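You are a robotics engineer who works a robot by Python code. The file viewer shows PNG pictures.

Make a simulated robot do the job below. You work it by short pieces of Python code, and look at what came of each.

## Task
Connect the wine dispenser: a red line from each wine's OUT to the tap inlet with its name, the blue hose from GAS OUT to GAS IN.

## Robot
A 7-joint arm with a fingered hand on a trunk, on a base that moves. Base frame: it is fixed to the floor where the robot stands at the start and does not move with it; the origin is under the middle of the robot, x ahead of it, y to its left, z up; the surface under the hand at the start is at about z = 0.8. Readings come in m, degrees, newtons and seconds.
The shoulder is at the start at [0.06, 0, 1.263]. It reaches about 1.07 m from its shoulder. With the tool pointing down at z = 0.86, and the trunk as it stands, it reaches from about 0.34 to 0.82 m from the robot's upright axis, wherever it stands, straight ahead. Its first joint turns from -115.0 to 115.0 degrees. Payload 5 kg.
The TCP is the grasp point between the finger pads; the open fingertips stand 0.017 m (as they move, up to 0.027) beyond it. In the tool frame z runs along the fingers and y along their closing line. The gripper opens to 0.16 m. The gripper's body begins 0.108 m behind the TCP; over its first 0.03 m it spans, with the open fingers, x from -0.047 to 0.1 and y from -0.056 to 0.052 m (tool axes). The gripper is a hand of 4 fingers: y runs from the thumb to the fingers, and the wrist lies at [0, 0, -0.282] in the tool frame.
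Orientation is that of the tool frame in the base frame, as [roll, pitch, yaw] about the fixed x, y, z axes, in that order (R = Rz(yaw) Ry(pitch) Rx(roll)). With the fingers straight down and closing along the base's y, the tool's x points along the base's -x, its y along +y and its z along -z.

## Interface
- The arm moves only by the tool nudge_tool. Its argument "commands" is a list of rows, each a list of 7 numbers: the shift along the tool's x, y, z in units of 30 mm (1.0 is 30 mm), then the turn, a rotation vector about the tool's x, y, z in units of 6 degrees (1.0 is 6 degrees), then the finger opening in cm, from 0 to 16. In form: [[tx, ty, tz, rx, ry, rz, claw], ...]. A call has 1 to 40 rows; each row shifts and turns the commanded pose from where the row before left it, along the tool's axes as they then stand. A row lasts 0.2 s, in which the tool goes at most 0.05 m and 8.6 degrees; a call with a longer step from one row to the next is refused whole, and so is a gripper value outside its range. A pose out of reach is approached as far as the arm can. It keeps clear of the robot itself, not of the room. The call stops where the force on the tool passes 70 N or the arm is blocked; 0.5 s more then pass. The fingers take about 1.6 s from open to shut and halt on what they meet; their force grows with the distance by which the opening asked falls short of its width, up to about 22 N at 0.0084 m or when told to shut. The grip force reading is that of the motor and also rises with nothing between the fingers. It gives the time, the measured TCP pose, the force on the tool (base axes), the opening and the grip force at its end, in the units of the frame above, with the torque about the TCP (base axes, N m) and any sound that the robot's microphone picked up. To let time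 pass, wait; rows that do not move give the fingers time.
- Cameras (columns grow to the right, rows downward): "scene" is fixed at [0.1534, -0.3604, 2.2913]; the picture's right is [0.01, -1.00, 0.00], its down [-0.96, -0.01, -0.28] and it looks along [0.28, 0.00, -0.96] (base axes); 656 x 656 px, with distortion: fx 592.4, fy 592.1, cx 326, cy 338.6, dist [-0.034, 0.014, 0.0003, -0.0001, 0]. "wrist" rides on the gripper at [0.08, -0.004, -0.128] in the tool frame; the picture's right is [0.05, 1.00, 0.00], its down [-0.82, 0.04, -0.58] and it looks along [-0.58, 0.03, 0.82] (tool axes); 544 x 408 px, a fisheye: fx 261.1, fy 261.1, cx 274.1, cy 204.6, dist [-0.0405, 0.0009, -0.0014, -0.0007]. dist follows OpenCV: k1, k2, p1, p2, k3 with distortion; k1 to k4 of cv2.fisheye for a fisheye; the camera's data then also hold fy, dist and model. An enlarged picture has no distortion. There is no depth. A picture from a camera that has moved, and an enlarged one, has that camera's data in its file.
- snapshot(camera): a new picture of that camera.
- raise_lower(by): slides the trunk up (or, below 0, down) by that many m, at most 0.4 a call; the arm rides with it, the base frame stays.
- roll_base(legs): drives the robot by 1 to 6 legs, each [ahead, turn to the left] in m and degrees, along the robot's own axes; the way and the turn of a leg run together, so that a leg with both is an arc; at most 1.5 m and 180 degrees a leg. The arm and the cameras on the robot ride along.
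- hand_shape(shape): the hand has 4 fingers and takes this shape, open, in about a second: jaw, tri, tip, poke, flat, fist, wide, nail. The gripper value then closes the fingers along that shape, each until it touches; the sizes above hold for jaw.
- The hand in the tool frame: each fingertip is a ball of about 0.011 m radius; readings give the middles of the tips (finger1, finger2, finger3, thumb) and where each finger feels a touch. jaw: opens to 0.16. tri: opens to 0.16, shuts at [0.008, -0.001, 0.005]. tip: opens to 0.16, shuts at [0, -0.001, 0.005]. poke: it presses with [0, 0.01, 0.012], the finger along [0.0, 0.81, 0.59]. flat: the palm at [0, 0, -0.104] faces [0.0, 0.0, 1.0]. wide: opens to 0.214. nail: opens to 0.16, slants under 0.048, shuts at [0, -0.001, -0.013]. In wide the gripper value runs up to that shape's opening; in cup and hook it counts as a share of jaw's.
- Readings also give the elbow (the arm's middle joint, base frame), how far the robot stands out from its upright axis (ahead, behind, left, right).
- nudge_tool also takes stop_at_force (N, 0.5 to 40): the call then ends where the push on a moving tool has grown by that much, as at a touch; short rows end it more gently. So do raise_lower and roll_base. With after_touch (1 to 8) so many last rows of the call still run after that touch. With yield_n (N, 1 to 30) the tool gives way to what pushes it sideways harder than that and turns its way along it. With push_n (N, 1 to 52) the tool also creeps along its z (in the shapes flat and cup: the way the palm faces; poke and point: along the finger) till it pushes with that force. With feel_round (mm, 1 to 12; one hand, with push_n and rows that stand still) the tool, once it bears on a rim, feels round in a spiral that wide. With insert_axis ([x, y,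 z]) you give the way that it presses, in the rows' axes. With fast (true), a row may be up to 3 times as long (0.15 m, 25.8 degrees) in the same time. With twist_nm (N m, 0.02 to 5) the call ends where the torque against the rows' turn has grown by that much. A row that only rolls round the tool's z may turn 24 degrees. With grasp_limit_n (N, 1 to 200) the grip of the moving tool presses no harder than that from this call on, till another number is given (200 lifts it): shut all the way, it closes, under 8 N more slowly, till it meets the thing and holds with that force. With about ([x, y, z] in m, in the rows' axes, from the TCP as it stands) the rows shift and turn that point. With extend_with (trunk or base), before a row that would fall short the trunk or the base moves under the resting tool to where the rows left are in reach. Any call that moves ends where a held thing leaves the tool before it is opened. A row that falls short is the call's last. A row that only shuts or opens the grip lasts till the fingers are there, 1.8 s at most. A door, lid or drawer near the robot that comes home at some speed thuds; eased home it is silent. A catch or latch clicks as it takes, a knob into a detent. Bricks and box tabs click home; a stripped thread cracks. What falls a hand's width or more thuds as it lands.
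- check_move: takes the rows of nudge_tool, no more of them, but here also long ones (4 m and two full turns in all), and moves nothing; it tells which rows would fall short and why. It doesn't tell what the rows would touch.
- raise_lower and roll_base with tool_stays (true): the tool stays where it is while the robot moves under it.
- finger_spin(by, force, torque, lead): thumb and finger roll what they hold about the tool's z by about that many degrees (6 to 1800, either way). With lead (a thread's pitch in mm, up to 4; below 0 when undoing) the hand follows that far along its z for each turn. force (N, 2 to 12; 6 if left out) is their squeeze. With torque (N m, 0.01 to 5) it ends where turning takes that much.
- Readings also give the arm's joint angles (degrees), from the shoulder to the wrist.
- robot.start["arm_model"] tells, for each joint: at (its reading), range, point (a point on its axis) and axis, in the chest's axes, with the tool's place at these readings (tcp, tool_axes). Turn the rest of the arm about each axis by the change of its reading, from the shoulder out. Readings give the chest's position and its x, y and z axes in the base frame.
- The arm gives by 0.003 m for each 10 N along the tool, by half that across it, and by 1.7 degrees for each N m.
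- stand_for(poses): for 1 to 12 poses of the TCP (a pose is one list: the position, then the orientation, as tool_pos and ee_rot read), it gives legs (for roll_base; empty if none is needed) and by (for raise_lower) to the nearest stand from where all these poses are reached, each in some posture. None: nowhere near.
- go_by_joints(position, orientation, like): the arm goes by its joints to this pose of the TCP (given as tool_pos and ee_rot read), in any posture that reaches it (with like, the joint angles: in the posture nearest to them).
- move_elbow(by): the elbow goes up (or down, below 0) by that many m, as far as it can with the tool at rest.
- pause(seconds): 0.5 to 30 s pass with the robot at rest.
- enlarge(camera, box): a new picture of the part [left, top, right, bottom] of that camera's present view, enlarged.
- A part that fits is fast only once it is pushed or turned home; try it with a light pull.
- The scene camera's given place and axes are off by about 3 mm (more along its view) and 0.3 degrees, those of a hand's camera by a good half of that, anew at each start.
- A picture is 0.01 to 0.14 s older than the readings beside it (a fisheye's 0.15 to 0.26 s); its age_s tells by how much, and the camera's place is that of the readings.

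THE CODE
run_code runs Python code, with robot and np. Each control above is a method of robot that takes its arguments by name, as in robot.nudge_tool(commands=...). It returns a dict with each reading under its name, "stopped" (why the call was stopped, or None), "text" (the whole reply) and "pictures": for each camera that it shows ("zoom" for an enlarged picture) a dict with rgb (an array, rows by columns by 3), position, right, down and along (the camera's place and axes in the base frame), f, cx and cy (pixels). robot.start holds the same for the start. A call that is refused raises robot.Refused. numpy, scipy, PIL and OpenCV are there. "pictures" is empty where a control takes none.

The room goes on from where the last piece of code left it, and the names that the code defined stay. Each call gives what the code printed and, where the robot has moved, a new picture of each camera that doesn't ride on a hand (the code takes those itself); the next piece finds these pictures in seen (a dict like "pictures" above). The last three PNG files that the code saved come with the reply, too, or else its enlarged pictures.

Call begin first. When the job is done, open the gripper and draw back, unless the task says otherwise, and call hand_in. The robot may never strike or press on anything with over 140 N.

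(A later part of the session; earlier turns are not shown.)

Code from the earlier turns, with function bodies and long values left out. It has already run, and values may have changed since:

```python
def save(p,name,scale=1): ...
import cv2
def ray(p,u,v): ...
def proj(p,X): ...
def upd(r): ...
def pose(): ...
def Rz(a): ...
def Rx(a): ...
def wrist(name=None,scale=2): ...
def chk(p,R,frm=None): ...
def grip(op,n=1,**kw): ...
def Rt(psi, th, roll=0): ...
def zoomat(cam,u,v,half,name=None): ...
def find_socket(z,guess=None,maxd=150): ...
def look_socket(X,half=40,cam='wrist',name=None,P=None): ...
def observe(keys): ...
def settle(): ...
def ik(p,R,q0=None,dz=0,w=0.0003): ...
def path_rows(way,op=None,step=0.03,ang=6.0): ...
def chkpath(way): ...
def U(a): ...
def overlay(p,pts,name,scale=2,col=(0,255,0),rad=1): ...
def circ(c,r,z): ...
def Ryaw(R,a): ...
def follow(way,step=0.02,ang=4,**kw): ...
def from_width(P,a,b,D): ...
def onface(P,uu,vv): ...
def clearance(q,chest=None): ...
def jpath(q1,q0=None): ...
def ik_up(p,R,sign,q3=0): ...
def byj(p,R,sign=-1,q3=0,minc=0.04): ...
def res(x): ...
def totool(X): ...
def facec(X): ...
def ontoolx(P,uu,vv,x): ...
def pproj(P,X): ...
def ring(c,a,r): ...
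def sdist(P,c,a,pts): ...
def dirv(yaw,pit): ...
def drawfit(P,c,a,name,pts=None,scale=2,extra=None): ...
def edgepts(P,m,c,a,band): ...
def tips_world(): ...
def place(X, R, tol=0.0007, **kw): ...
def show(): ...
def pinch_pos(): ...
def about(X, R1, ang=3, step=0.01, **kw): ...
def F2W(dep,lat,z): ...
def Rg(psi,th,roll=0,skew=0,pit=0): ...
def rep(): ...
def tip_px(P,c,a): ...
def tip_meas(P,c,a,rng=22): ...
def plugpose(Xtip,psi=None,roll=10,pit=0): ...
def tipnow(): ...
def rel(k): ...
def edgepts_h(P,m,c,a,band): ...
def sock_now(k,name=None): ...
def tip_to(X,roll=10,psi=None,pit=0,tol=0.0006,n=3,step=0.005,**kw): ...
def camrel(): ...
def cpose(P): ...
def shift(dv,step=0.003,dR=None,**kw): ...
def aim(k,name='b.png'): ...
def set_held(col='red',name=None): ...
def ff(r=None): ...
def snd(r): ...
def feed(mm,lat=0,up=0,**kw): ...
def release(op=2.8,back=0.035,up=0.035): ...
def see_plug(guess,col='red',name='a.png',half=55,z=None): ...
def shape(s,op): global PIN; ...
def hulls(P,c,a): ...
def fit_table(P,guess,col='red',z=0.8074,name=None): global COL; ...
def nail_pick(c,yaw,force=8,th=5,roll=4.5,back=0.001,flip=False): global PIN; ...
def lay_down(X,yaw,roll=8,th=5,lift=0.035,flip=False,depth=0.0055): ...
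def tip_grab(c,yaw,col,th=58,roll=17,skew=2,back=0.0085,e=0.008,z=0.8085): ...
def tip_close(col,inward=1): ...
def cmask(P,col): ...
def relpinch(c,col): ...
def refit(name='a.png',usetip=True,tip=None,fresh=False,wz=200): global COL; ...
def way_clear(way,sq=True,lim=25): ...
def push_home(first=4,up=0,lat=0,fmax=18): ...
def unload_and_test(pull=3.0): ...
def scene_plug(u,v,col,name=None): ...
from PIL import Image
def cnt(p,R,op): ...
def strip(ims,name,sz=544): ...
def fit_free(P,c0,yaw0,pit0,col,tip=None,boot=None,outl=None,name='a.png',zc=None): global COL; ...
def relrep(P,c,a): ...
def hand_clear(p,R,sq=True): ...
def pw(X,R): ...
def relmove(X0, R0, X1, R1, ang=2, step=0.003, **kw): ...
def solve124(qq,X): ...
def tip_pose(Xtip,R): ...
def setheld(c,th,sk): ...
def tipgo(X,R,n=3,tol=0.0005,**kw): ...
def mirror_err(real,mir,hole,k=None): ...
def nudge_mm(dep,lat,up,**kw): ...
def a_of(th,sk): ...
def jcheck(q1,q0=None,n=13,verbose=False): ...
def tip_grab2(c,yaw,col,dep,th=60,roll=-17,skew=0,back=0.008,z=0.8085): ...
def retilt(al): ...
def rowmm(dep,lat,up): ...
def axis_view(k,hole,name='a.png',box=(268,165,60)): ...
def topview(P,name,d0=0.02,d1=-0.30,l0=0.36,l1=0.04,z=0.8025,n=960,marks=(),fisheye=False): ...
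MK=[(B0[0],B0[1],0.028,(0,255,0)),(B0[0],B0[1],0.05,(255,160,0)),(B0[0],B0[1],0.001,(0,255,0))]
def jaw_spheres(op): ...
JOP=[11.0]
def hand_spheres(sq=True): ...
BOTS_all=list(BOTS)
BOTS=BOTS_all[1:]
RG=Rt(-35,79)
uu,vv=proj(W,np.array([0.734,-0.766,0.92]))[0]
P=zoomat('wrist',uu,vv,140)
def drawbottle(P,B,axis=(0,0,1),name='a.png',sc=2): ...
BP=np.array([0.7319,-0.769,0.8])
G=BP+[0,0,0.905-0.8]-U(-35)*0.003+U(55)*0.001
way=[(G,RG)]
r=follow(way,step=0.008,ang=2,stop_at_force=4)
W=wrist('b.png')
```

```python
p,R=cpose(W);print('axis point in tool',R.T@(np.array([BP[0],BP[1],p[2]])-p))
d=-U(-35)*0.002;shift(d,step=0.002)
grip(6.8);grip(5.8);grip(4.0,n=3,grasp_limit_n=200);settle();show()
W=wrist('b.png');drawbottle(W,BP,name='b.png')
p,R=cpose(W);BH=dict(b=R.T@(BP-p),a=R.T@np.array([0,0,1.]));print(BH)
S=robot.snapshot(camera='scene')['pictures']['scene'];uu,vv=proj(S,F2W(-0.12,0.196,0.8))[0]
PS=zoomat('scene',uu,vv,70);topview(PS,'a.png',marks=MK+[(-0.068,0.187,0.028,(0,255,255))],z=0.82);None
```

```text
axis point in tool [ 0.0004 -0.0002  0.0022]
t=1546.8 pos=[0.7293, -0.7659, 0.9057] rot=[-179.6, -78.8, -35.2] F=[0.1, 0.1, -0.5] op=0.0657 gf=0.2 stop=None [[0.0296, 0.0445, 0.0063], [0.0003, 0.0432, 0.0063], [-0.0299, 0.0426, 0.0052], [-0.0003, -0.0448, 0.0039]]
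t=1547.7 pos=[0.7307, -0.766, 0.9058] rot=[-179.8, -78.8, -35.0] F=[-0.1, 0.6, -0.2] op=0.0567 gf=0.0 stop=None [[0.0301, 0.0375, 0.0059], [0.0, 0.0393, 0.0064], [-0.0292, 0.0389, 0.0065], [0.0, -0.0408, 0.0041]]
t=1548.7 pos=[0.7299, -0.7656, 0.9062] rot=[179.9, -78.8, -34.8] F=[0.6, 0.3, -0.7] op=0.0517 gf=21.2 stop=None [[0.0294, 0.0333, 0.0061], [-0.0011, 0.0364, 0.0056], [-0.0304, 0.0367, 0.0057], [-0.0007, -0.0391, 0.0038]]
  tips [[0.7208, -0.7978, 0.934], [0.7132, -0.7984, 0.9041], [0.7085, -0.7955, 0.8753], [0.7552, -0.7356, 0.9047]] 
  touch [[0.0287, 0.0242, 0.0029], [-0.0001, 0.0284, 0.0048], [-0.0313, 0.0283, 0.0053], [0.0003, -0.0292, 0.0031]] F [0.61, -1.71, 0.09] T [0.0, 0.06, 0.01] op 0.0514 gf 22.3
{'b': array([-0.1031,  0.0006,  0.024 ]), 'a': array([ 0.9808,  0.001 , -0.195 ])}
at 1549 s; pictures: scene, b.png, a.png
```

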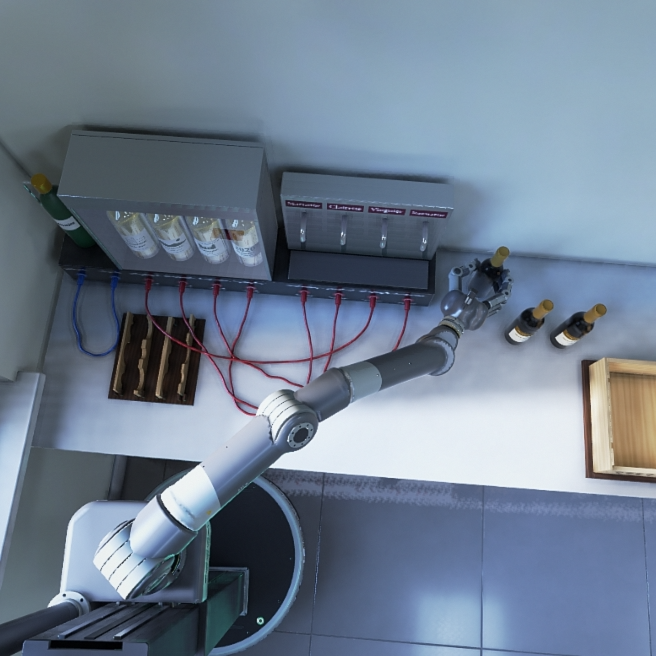

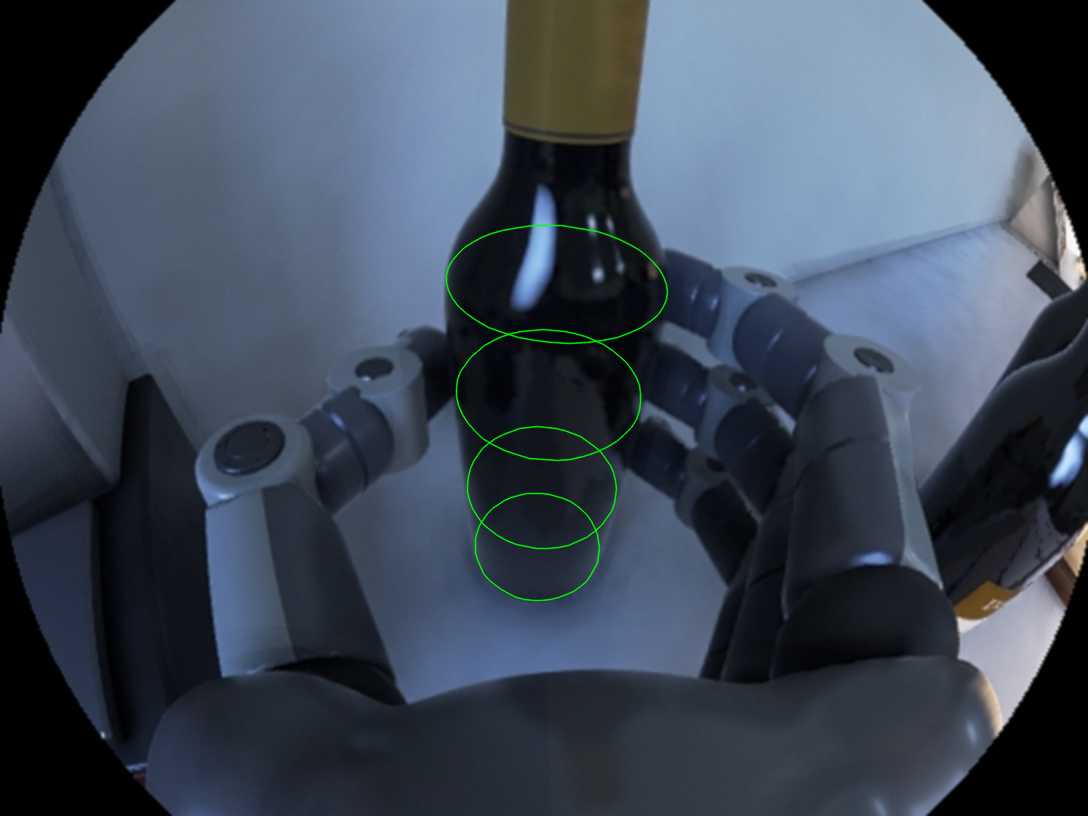

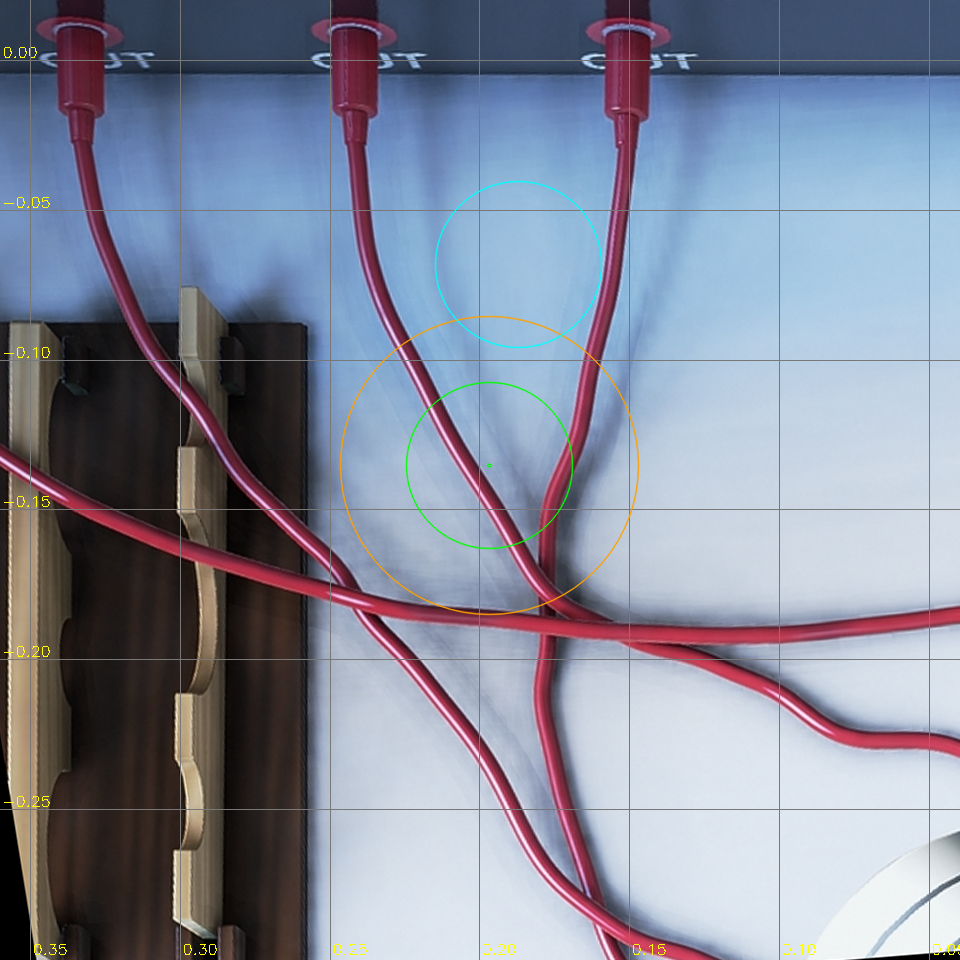

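```python
def bpose(B,psi):
    a=BH['a']/np.linalg.norm(BH['a']);f=np.array([0,0,1.])-a*a[2];f/=np.linalg.norm(f);E=np.stack([f,np.cross(a,f),a],1)
    R=Rz(psi)@E.T
    return np.array(B,float)-R@BH['b'],R
print(bpose(BP,-35),pose())
JOP[0]=5.6
way=[bpose(BP+[0,0,0.03]-U(-35)*0.008,-35),bpose([0.64,-0.705,0.865],-33),bpose([0.565,-0.57,0.87],-22),bpose([0.545,-0.36,0.87],5),bpose(F2W(-0.14,0.17,0.87),38)]
print(way_clear(way,lim=60));print(chkpath(way+[bpose(F2W(-0.068,0.186,0.86),40),bpose(F2W(-0.068,0.186,0.802),40),bpose(F2W(-0.13,0.195,0.802),42)]))
for ps in (35,40,45): print(ps,hand_clear(*bpose(F2W(-0.068,0.186,0.802),ps)),hand_clear(*bpose(F2W(-0.13,0.195,0.80),ps)))
```

```text
(array([ 0.7295, -0.7664,  0.9058]), array([[ 0.1603, -0.5734,  0.8034],
       [-0.111 , -0.8193, -0.5626],
       [ 0.9808,  0.001 , -0.195 ]])) (array([ 0.7298, -0.7656,  0.9062]), array([[ 0.1595, -0.5735,  0.8035],
       [-0.1109, -0.8192, -0.5627],
       [ 0.981 ,  0.0007, -0.1942]]))
{'plinth': (34, 18), 'bottle': (37, 7)}
19 rows: every row is in reach
35 {'rack': (84, 19), 'counter': (66, 10), 'plinth': (33, 5), 'cab': (27, 0), 'wall': (425, 19), 'sill': (414, 20), 'bottle': (525, 26)} {'rack': (76, 19), 'counter': (64, 10), 'plinth': (94, 5), 'cab': (89, 0), 'wall': (416, 19), 'sill': (388, 20), 'bottle': (559, 26)}
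40 {'rack': (85, 19), 'counter': (66, 10), 'plinth': (30, 5), 'cab': (25, 0), 'wall': (427, 19), 'sill': (417, 20), 'bottle': (502, 26)} {'rack': (77, 19), 'counter': (64, 10), 'plinth': (91, 5), 'cab': (87, 0), 'wall': (418, 19), 'sill': (392, 20), 'bottle': (535, 26)}
45 {'rack': (87, 19), 'counter': (66, 10), 'plinth': (28, 5), 'cab': (23, 0), 'wall': (430, 19), 'sill': (421, 20), 'bottle': (480, 26)} {'rack': (79, 19), 'counter': (64, 10), 'plinth': (89, 5), 'cab': (85, 0), 'wall': (421, 19), 'sill': (396, 20), 'bottle': (512, 26)}
at 1549 s; pictures: scene
```

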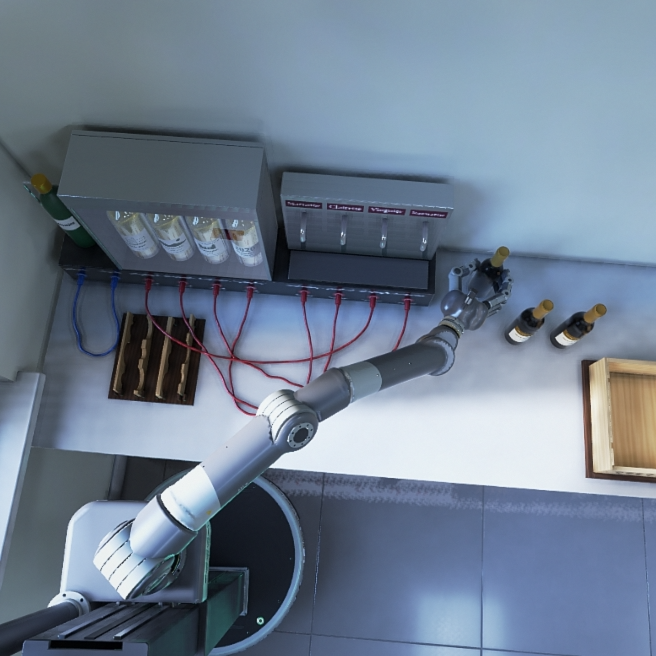

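```python
def bview(name='b.png'):
    W=wrist();p,R=cpose(W);B=p+R@BH['b'];a=R@BH['a']
    im=np.array(Image.fromarray(W['rgb']).resize((1088,816),Image.LANCZOS))
    im=np.clip((im/255.)**0.7*255,0,255).astype(np.uint8).copy()
    e1=np.cross(a,[0,1,0]);e1/=np.linalg.norm(e1);e2=np.cross(a,e1);t=np.linspace(0,2*np.pi,49)
    for h,rad in ((0.002,0.0285),(0.14,0.028),(BRING,0.0135)):
        X=B+a*h+rad*(np.cos(t)[:,None]*e1+np.sin(t)[:,None]*e2)
        cv2.polylines(im,[(proj(W,X)*2).astype(np.int32)],False,(0,255,0),1,cv2.LINE_AA)
    Image.fromarray(im).save(name);print('bottle base',facec(B),'lean',np.degrees(np.arccos(a[2])).round(1));return W
p,R=cpose(W);o,d=ray(W,569/2,128/2);tt=((BP-o)[:2]@d[:2])/(d[:2]@d[:2]);BRING=(o+d*tt)[2]-0.8;print(BRING)
bview('a.png')
r=follow(way[:1],step=0.008,ang=2);show()
bview('b.png');None
```

```text
0.1787957249809239
code286:9: RuntimeWarning: invalid value encountered in arccos
  Image.fromarray(im).save(name);print('bottle base',facec(B),'lean',np.degrees(np.arccos(a[2])).round(1));return W
bottle base [ 0.063  -0.4635  0.8   ] lean nan
t=1550.6 pos=[0.7252, -0.7622, 0.9344] rot=[-179.6, -78.9, -35.1] F=[-0.3, -0.7, -7.1] op=0.0514 gf=22.2 stop=None [43.1, 79.4, -30.2, 43.4, -24.4, -38.5, 157.4]
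  tips [[0.7163, -0.7944, 0.9621], [0.7088, -0.7951, 0.9322], [0.7041, -0.7922, 0.9034], [0.7504, -0.7321, 0.933]] 
  touch [[0.029, 0.0252, 0.0035], [-0.0005, 0.0274, 0.0046], [-0.0303, 0.0284, 0.006], [-0.0005, -0.0304, 0.0014]] F [-0.3, -0.7, -7.1] T [-0.02, 0.0, 0.03] op 0.0514 gf 22.2
bottle base [ 0.0567 -0.4601  0.8279] lean 0.2
at 1551 s; pictures: scene, a.png, b.png
```

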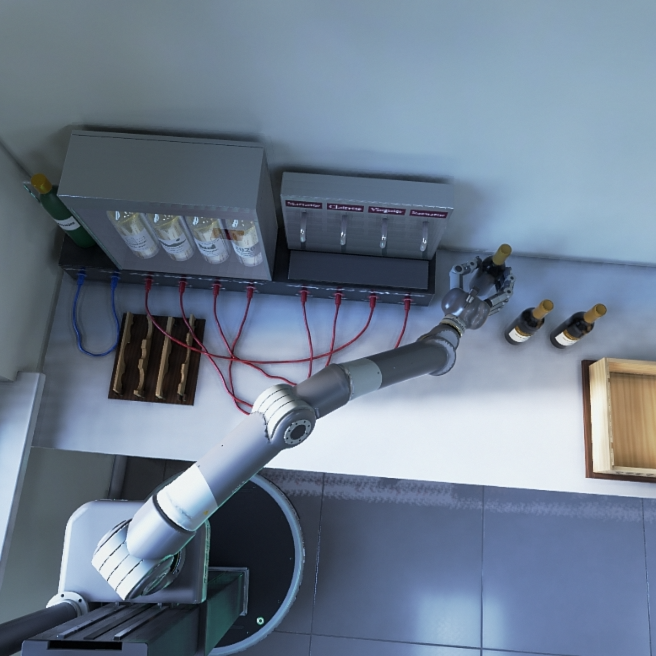

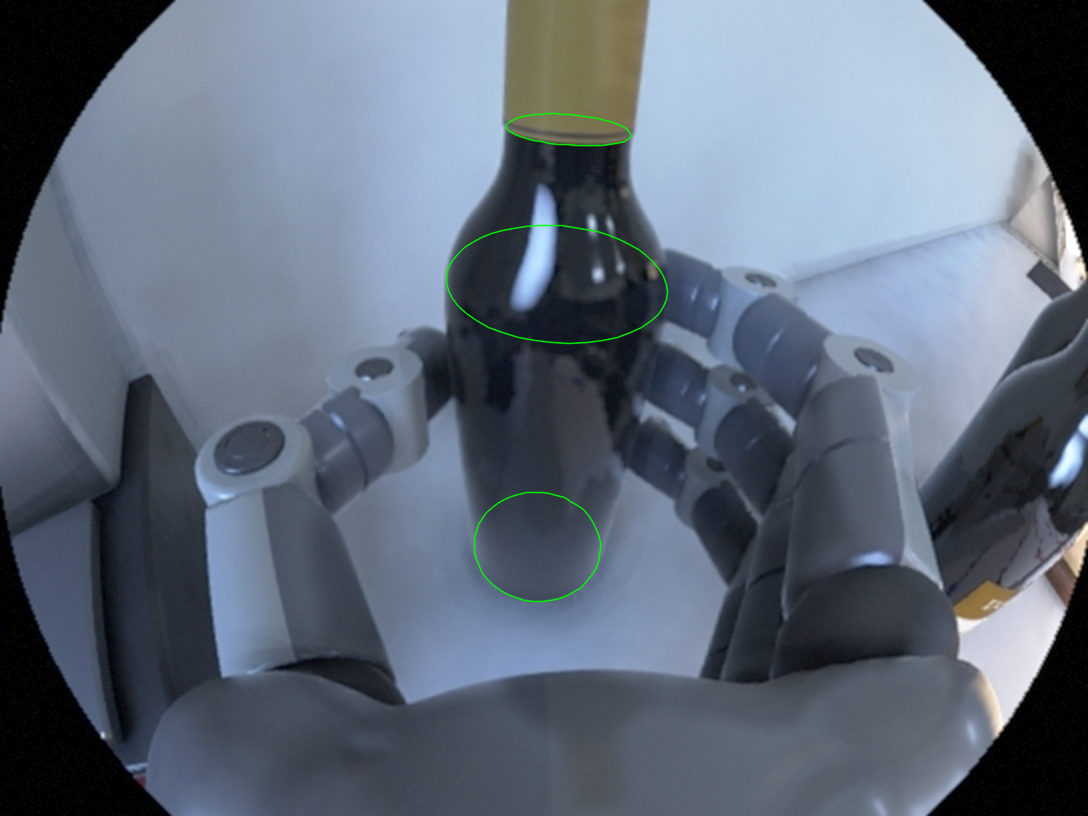

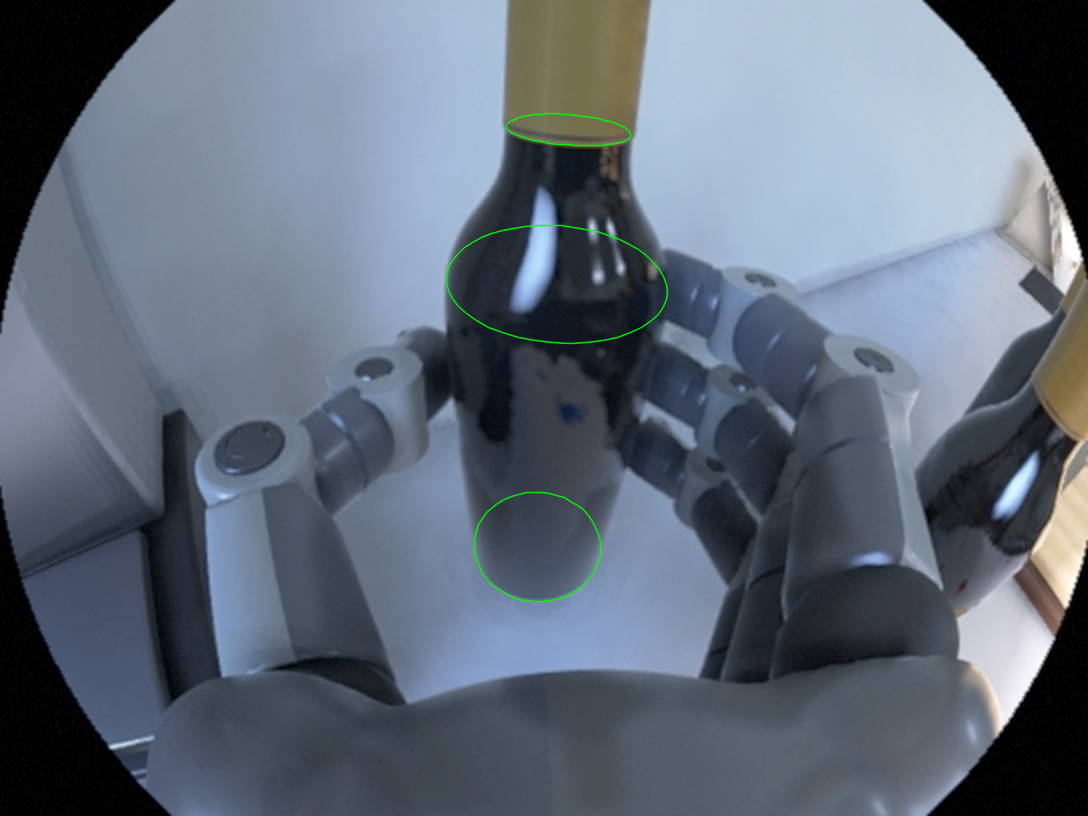

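```python
r=follow(way[1:],step=0.02,ang=3);show()
bview('b.png');None
```

```text
t=1558.5 pos=[0.5698, -0.1234, 0.9783] rot=[179.4, -78.6, 38.3] F=[-0.3, 0.1, -7.1] op=0.0509 gf=21.9 stop=None [31.1, 34.7, -15.4, 127.4, -51.3, -102.0, 141.6]
  tips [[0.5979, -0.1414, 1.0061], [0.596, -0.1475, 0.9774], [0.592, -0.1527, 0.9474], [0.5487, -0.0903, 0.9768]] 
  touch [[0.0286, 0.0241, 0.0029], [-0.0004, 0.0281, 0.0054], [-0.0293, 0.0282, 0.0064], [-0.0008, -0.0296, 0.0021]] F [-0.3, 0.1, -7.1] T [0.02, 0.02, -0.02] op 0.0509 gf 21.9
bottle base [-0.1386  0.171   0.8727] lean 0.2
at 1558 s; pictures: scene, b.png
```

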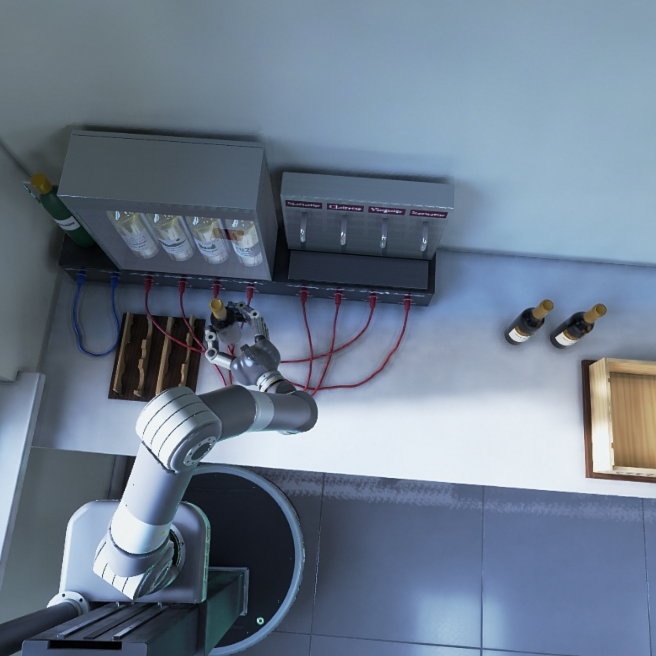

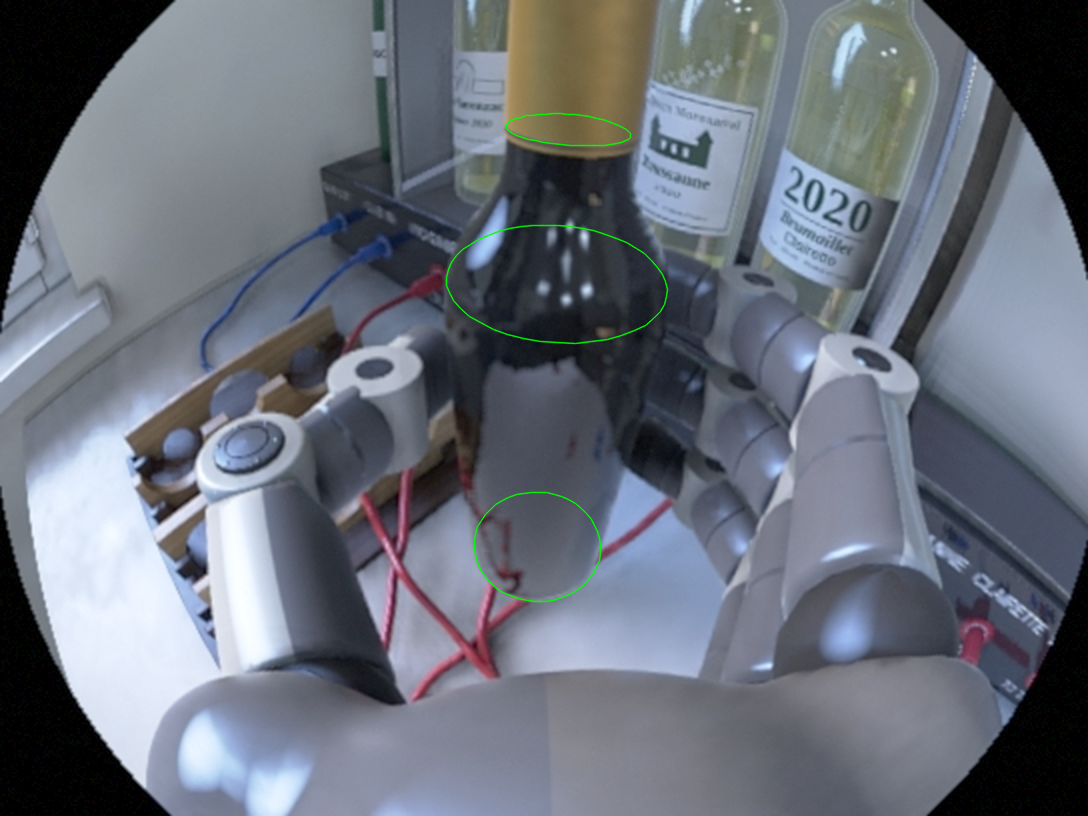

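```python
BH['b']=BH['b']-BH['a']*0.0018
r=follow([bpose(F2W(-0.085,0.186,0.862),41),bpose(F2W(-0.068,0.186,0.846),41)],step=0.008,ang=2,stop_at_force=4);show()
W=bview('b.png')
PS=zoomat('scene',uu,vv-10,60);save(PS,'a.png',1.5)
```

```text
t=1562.1 pos=[0.6422, -0.115, 0.9524] rot=[178.6, -78.9, 42.5] F=[-0.5, -0.4, -7.1] op=0.0508 gf=21.7 stop=None [28.2, 42.7, -11.9, 115.3, -49.9, -99.3, 144.2]
  tips [[0.6712, -0.1314, 0.9803], [0.6698, -0.1375, 0.9516], [0.6662, -0.1429, 0.9216], [0.6192, -0.0832, 0.9508]] 
  touch [[0.029, 0.0247, 0.0038], [-0.0002, 0.0276, 0.0052], [-0.0302, 0.0279, 0.0057], [-0.0015, -0.0298, 0.0016]] F [-0.5, -0.4, -7.1] T [0.01, 0.0, 0.04] op 0.0508 gf 21.7
bottle base [-0.0681  0.185   0.8455] lean 0.3
at 1562 s; pictures: scene, b.png, a.png
```

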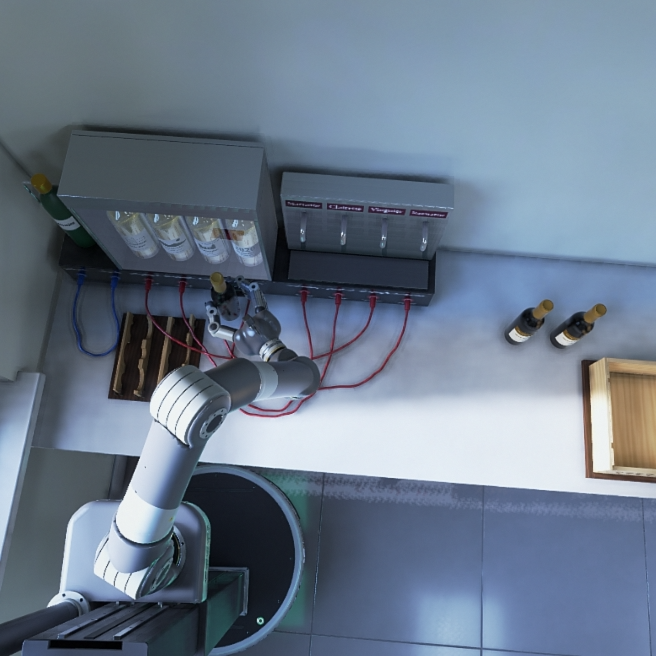

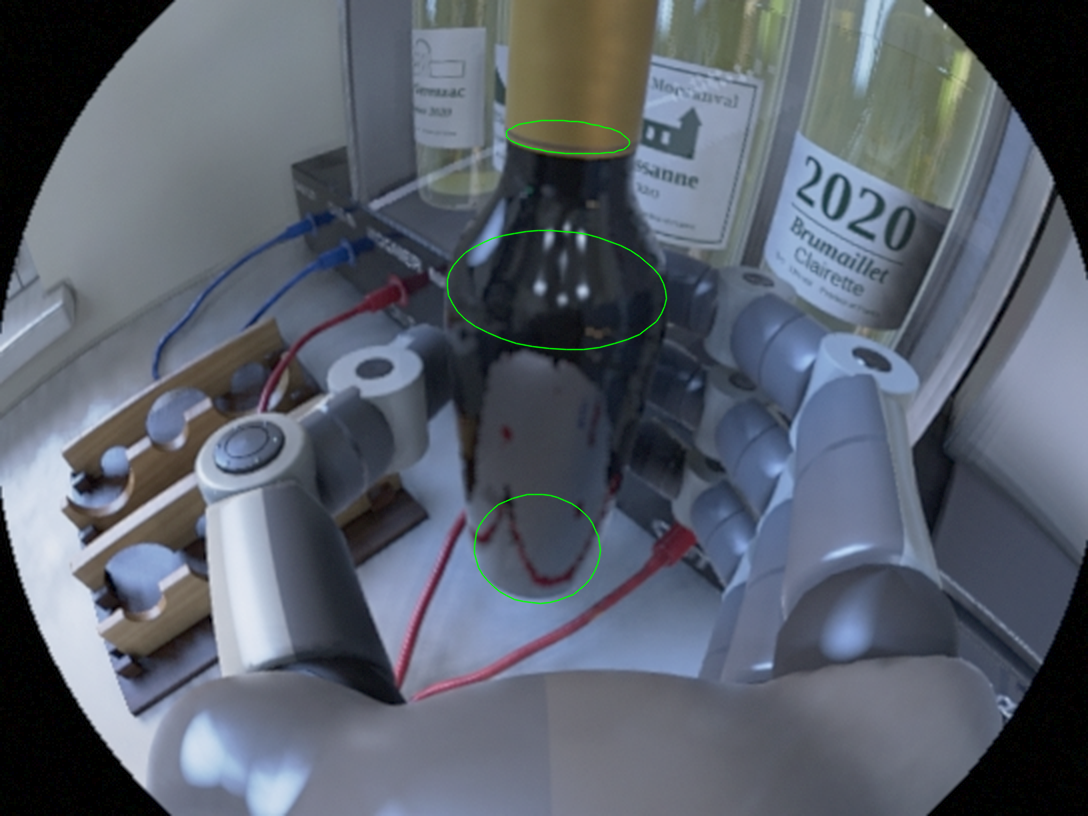

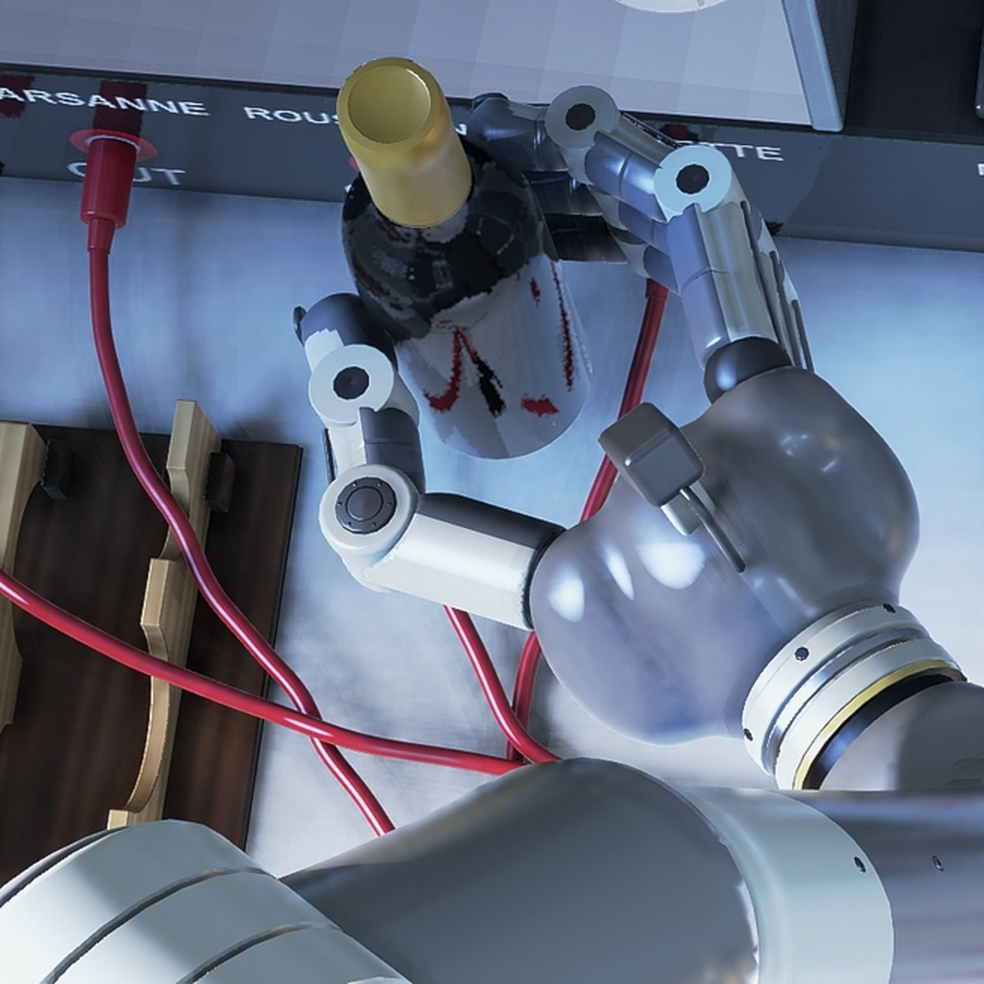

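```python
r=follow([bpose(F2W(-0.068,0.185,0.81),41)],step=0.005,ang=2,stop_at_force=3);show()
W=bview('b.png')
Z=zoomat('wrist',270,280,65);save(Z,'c.png',1.5)
PS=zoomat('scene',uu,vv-10,45);save(PS,'a.png',1.5)
```

```text
t=1564.0 pos=[0.6408, -0.1151, 0.9175] rot=[-179.6, -78.6, 40.7] F=[0.4, -0.2, -7.5] op=0.0508 gf=22.0 stop=None [28.9, 47.0, -11.1, 114.2, -49.1, -99.5, 141.4]
  tips [[0.67, -0.1315, 0.9452], [0.6683, -0.1377, 0.9165], [0.6646, -0.143, 0.8865], [0.6178, -0.0833, 0.9161]] 
  touch [[0.029, 0.0234, 0.0031], [0.0004, 0.0271, 0.0052], [-0.0301, 0.0286, 0.0061], [-0.0003, -0.0298, 0.0018]] F [0.4, -0.2, -7.5] T [0.03, -0.02, -0.02] op 0.0508 gf 22.0
bottle base [-0.0717  0.1844  0.8095] lean 0.3
at 1564 s; pictures: scene, b.png, c.png, a.png
```

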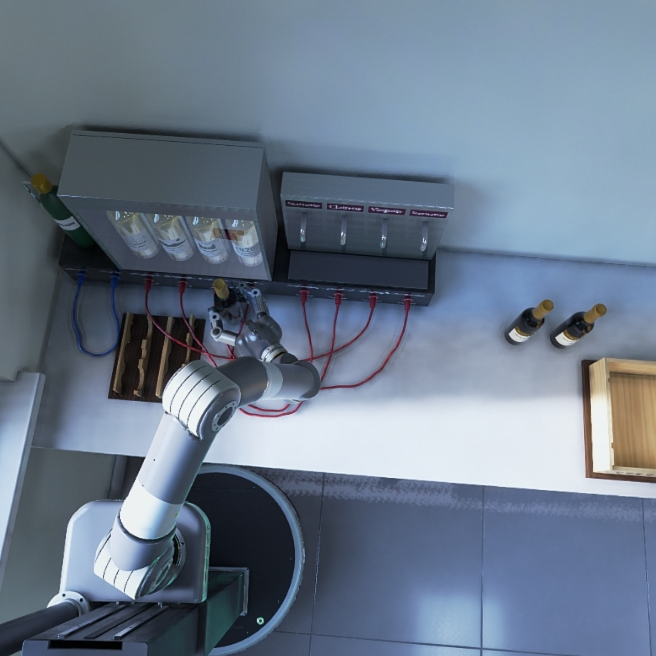

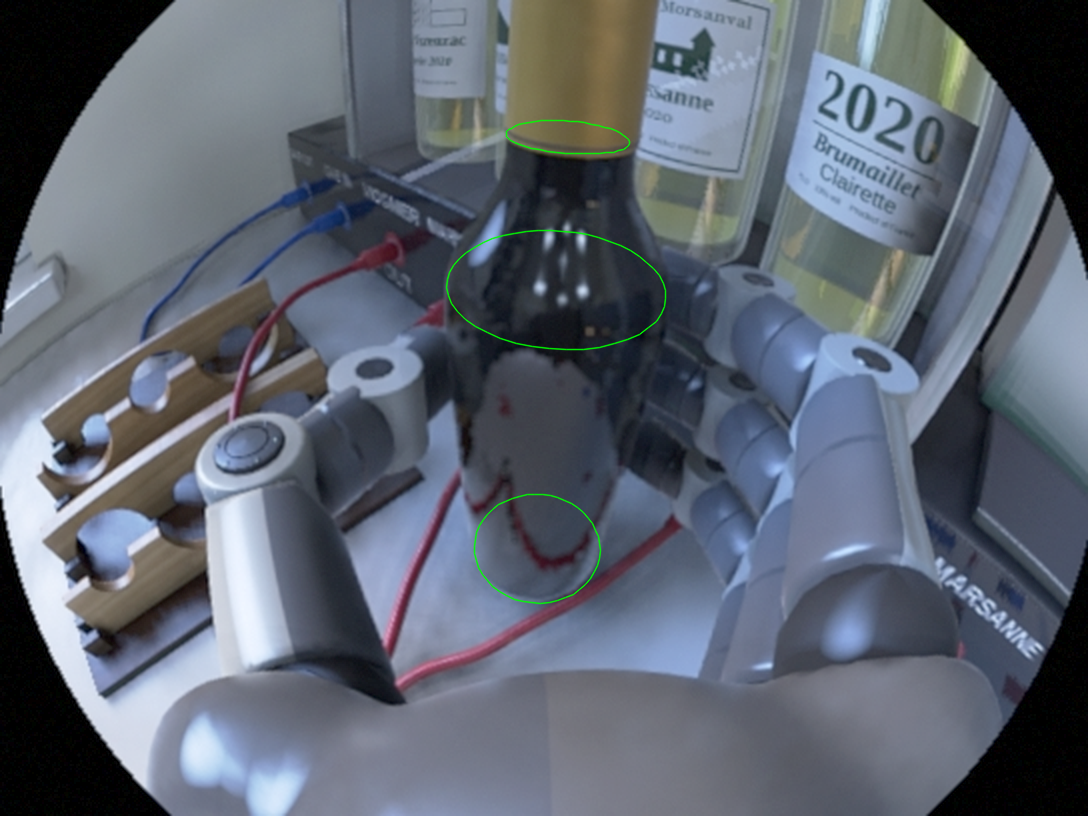

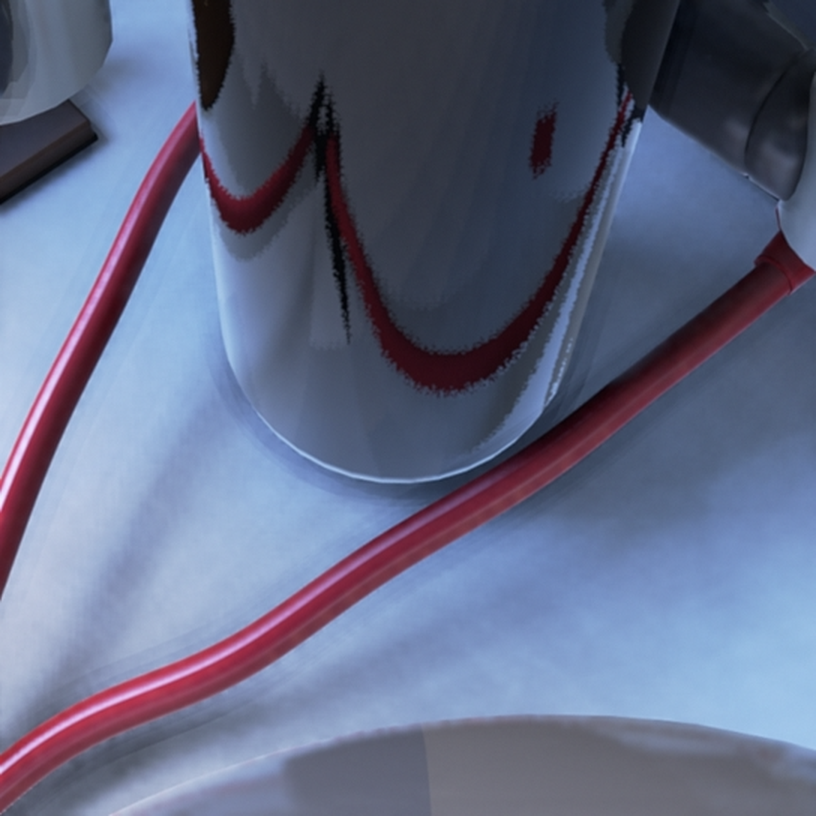

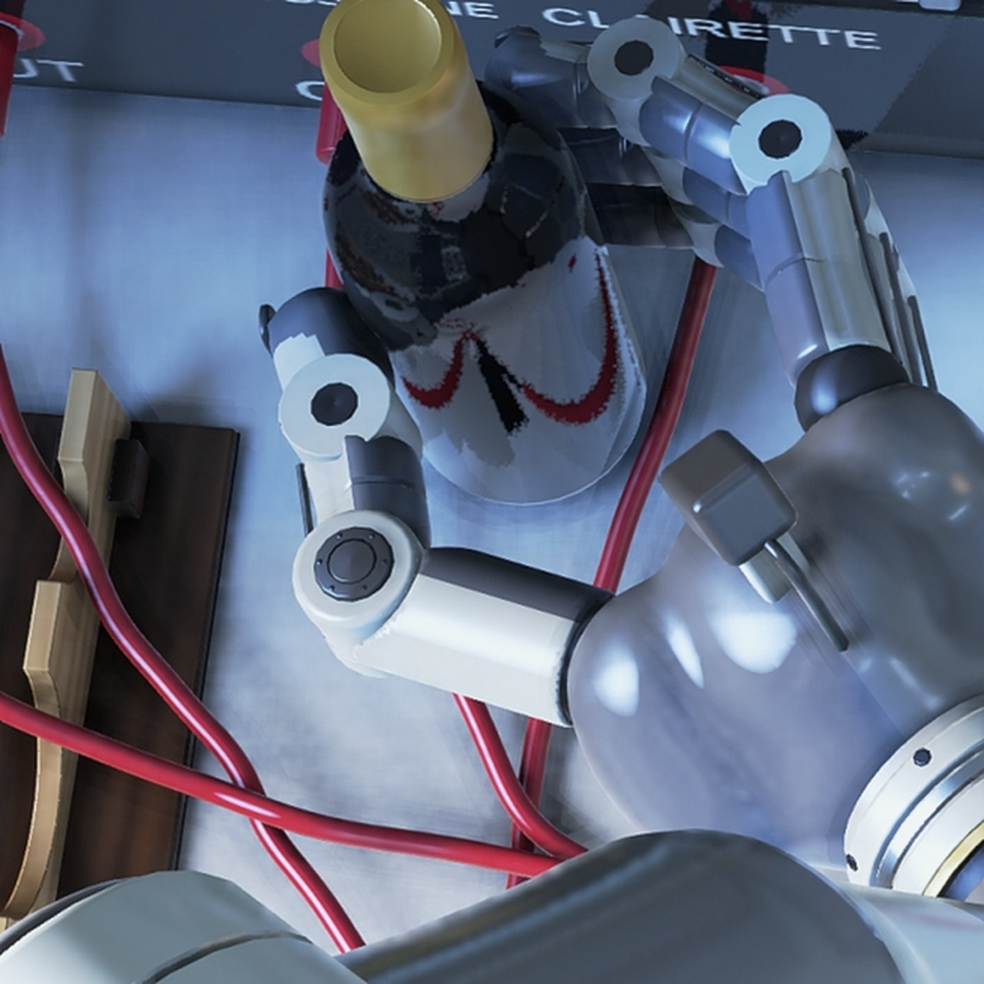

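```python
a=BH['a']/np.linalg.norm(BH['a']);f=np.array([0,0,1.])-a*a[2];f/=np.linalg.norm(f)
piv=BH['b']+a*0.107;a2=a-f*np.radians(1.2);a2/=np.linalg.norm(a2);BH['a']=a2;BH['b']=piv-a2*0.107
r=follow([bpose(F2W(-0.070,0.187,0.805),41)],step=0.003,ang=1,stop_at_force=3)
def bbase():
    p,R=cpose(wrist());return facec(p+R@BH['b'])
for i in range(8):
    r=nudge_mm(0,0,-1.0);print(bbase())
    if ff(r)[2]>-5.5: break
```

```text
t=1565.0 pos=[0.6381, -0.1122, 0.9115] rot=[-179.6, -77.9, 40.7] F=[-0.3, -0.5, -7.6] op=0.0508 gf=21.8 stop=None [28.4, 47.2, -11.4, 114.6, -49.2, -98.8, 140.7]
F [-0.3  0.1 -6.9] op 0.0508 gf 22.0 touch [0, 1, 2, 3] [] 
[-0.0716  0.1877  0.8046]
F [ 0.2 -0.1 -6.9] op 0.0508 gf 22.3 touch [0, 1, 2, 3] [] 
[-0.0713  0.1876  0.8039]
F [ 0.1 -0.2 -7.2] op 0.0508 gf 21.4 touch [0, 1, 2, 3] [] 
[-0.0714  0.1874  0.8004]
F [-0.  -0.  -6.8] op 0.0508 gf 22.1 touch [0, 1, 2, 3] [] 
[-0.0713  0.1878  0.8011]
F [-0.3  0.1 -5. ] op 0.0508 gf 22.2 touch [0, 1, 2, 3] [] 
[-0.0709  0.1872  0.8007]
at 1570 s; pictures: scene
```

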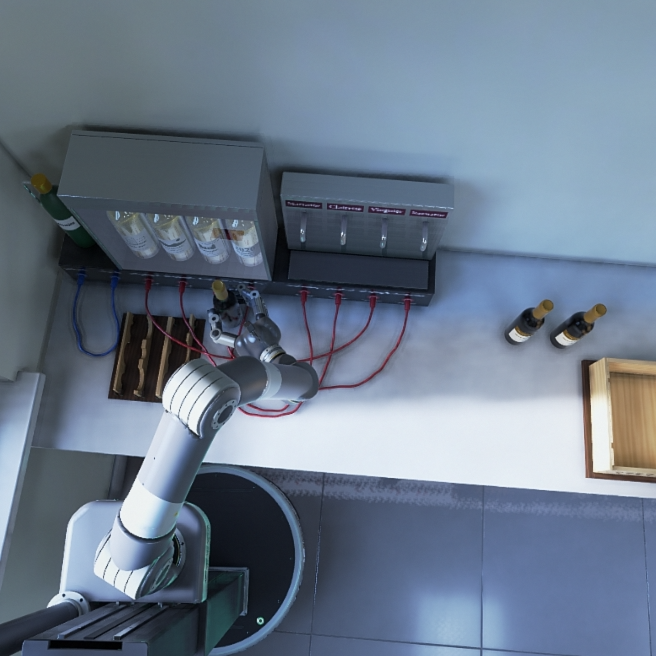

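```python
nudge_mm(0,0,2.2);print(bbase())
for i in range(4):
    r=nudge_mm(-10,1.0,0,stop_at_force=3);print(bbase())
    if r['stopped'] or np.hypot(*ff(r)[:2])>1.5: break
W=bview('b.png')
PS=zoomat('scene',uu,vv,50);save(PS,'a.png',1.5)
```

```text
F [-0.3  0.3 -6.9] op 0.0502 gf 22.6 touch [0, 1, 2, 3] [] 
[-0.072   0.1862  0.8021]
F [-0.  0. -7.] op 0.0502 gf 22.4 touch [0, 1, 2, 3] [] 
[-0.0832  0.1895  0.8029]
F [-0.1  0.1 -7.3] op 0.0502 gf 22.0 touch [0, 1, 2, 3] [] 
[-0.0905  0.1904  0.8019]
F [ 0.6 -0.3 -7. ] op 0.0505 gf 22.0 touch [0, 1, 2, 3] [] 
[-0.1018  0.1906  0.8018]
F [ 0.4 -0.1 -6.9] op 0.0505 gf 22.6 touch [0, 1, 2, 3] [] 
[-0.111   0.1926  0.8027]
bottle base [-0.111   0.1926  0.8027] lean 0.3
at 1579 s; pictures: scene, b.png, a.png
```

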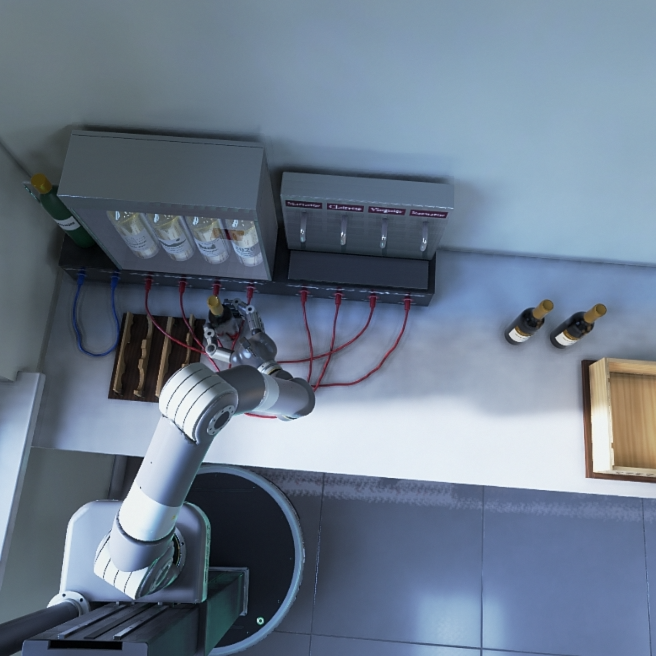

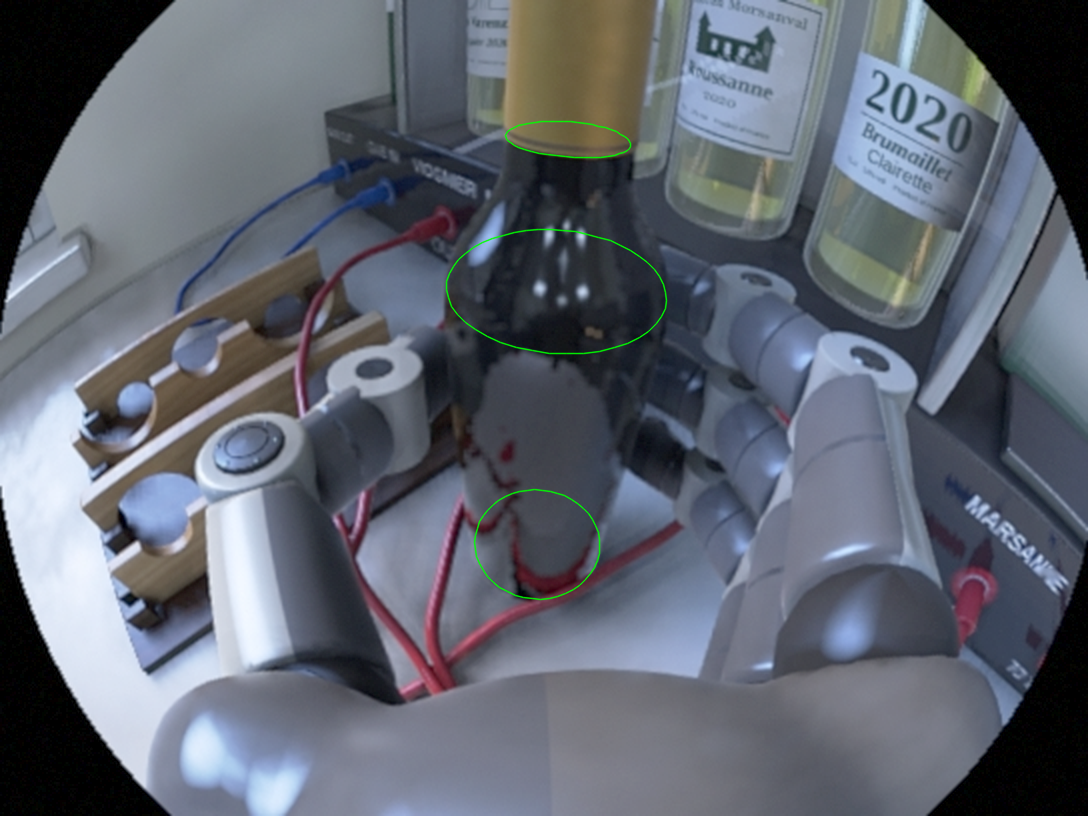

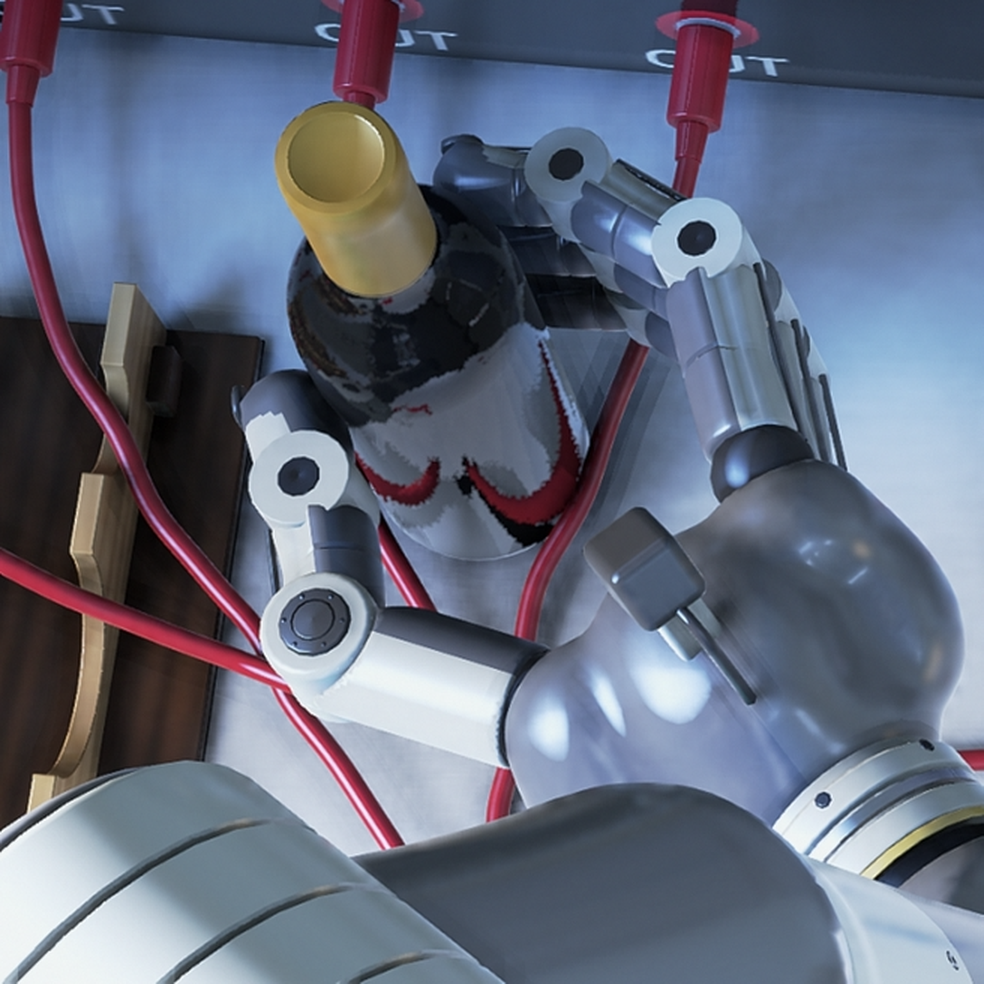

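```python
r=nudge_mm(-8,1.0,-0.6,stop_at_force=3);print(bbase())
r=nudge_mm(-8,1.0,0,stop_at_force=3);print(bbase())
for i in range(9):
    r=nudge_mm(0,0,-1.0)
    if ff(r)[2]>-0.8: break
print(bbase());show()
W=bview('b.png')
Z=zoomat('wrist',270,280,65);save(Z,'c.png',1.5)
PS=zoomat('scene',uu,vv,50);save(PS,'a.png',1.5)
```

```text
F [ 0.3 -0.5 -6.7] op 0.0505 gf 21.7 touch [0, 1, 2, 3] [] 
[-0.1177  0.1937  0.8021]
F [ 0.7 -0.5 -7.1] op 0.0505 gf 22.3 touch [0, 1, 2, 3] [] 
[-0.1267  0.1952  0.8026]
F [ 0.2 -0.4 -6.8] op 0.0505 gf 21.6 touch [0, 1, 2, 3] [] 
F [ 0.3 -0.2 -7. ] op 0.0505 gf 21.7 touch [0, 1, 2, 3] [] 
F [ 0.5  0.4 -1.4] op 0.0505 gf 22.0 touch [0, 1, 2, 3] [] 
F [1.7 1.1 3.2] op 0.0505 gf 21.7 touch [0, 1, 2, 3] [] 
[-0.1282  0.1963  0.8004]
  tips [[0.613, -0.1161, 0.9365], [0.6115, -0.1231, 0.9071], [0.6073, -0.1267, 0.8778], [0.5608, -0.0688, 0.9063]] 
  touch [[0.0286, 0.0239, 0.003], [0.0, 0.027, 0.0048], [-0.03, 0.0278, 0.0056], [-0.0004, -0.0299, 0.0023]] F [1.8, 0.95, 3.18] T [-0.11, -0.08, 0.03] op 0.0505 gf 21.7
bottle base [-0.1282  0.1963  0.8004] lean 0.4
at 1586 s; pictures: scene, b.png, c.png, a.png
```

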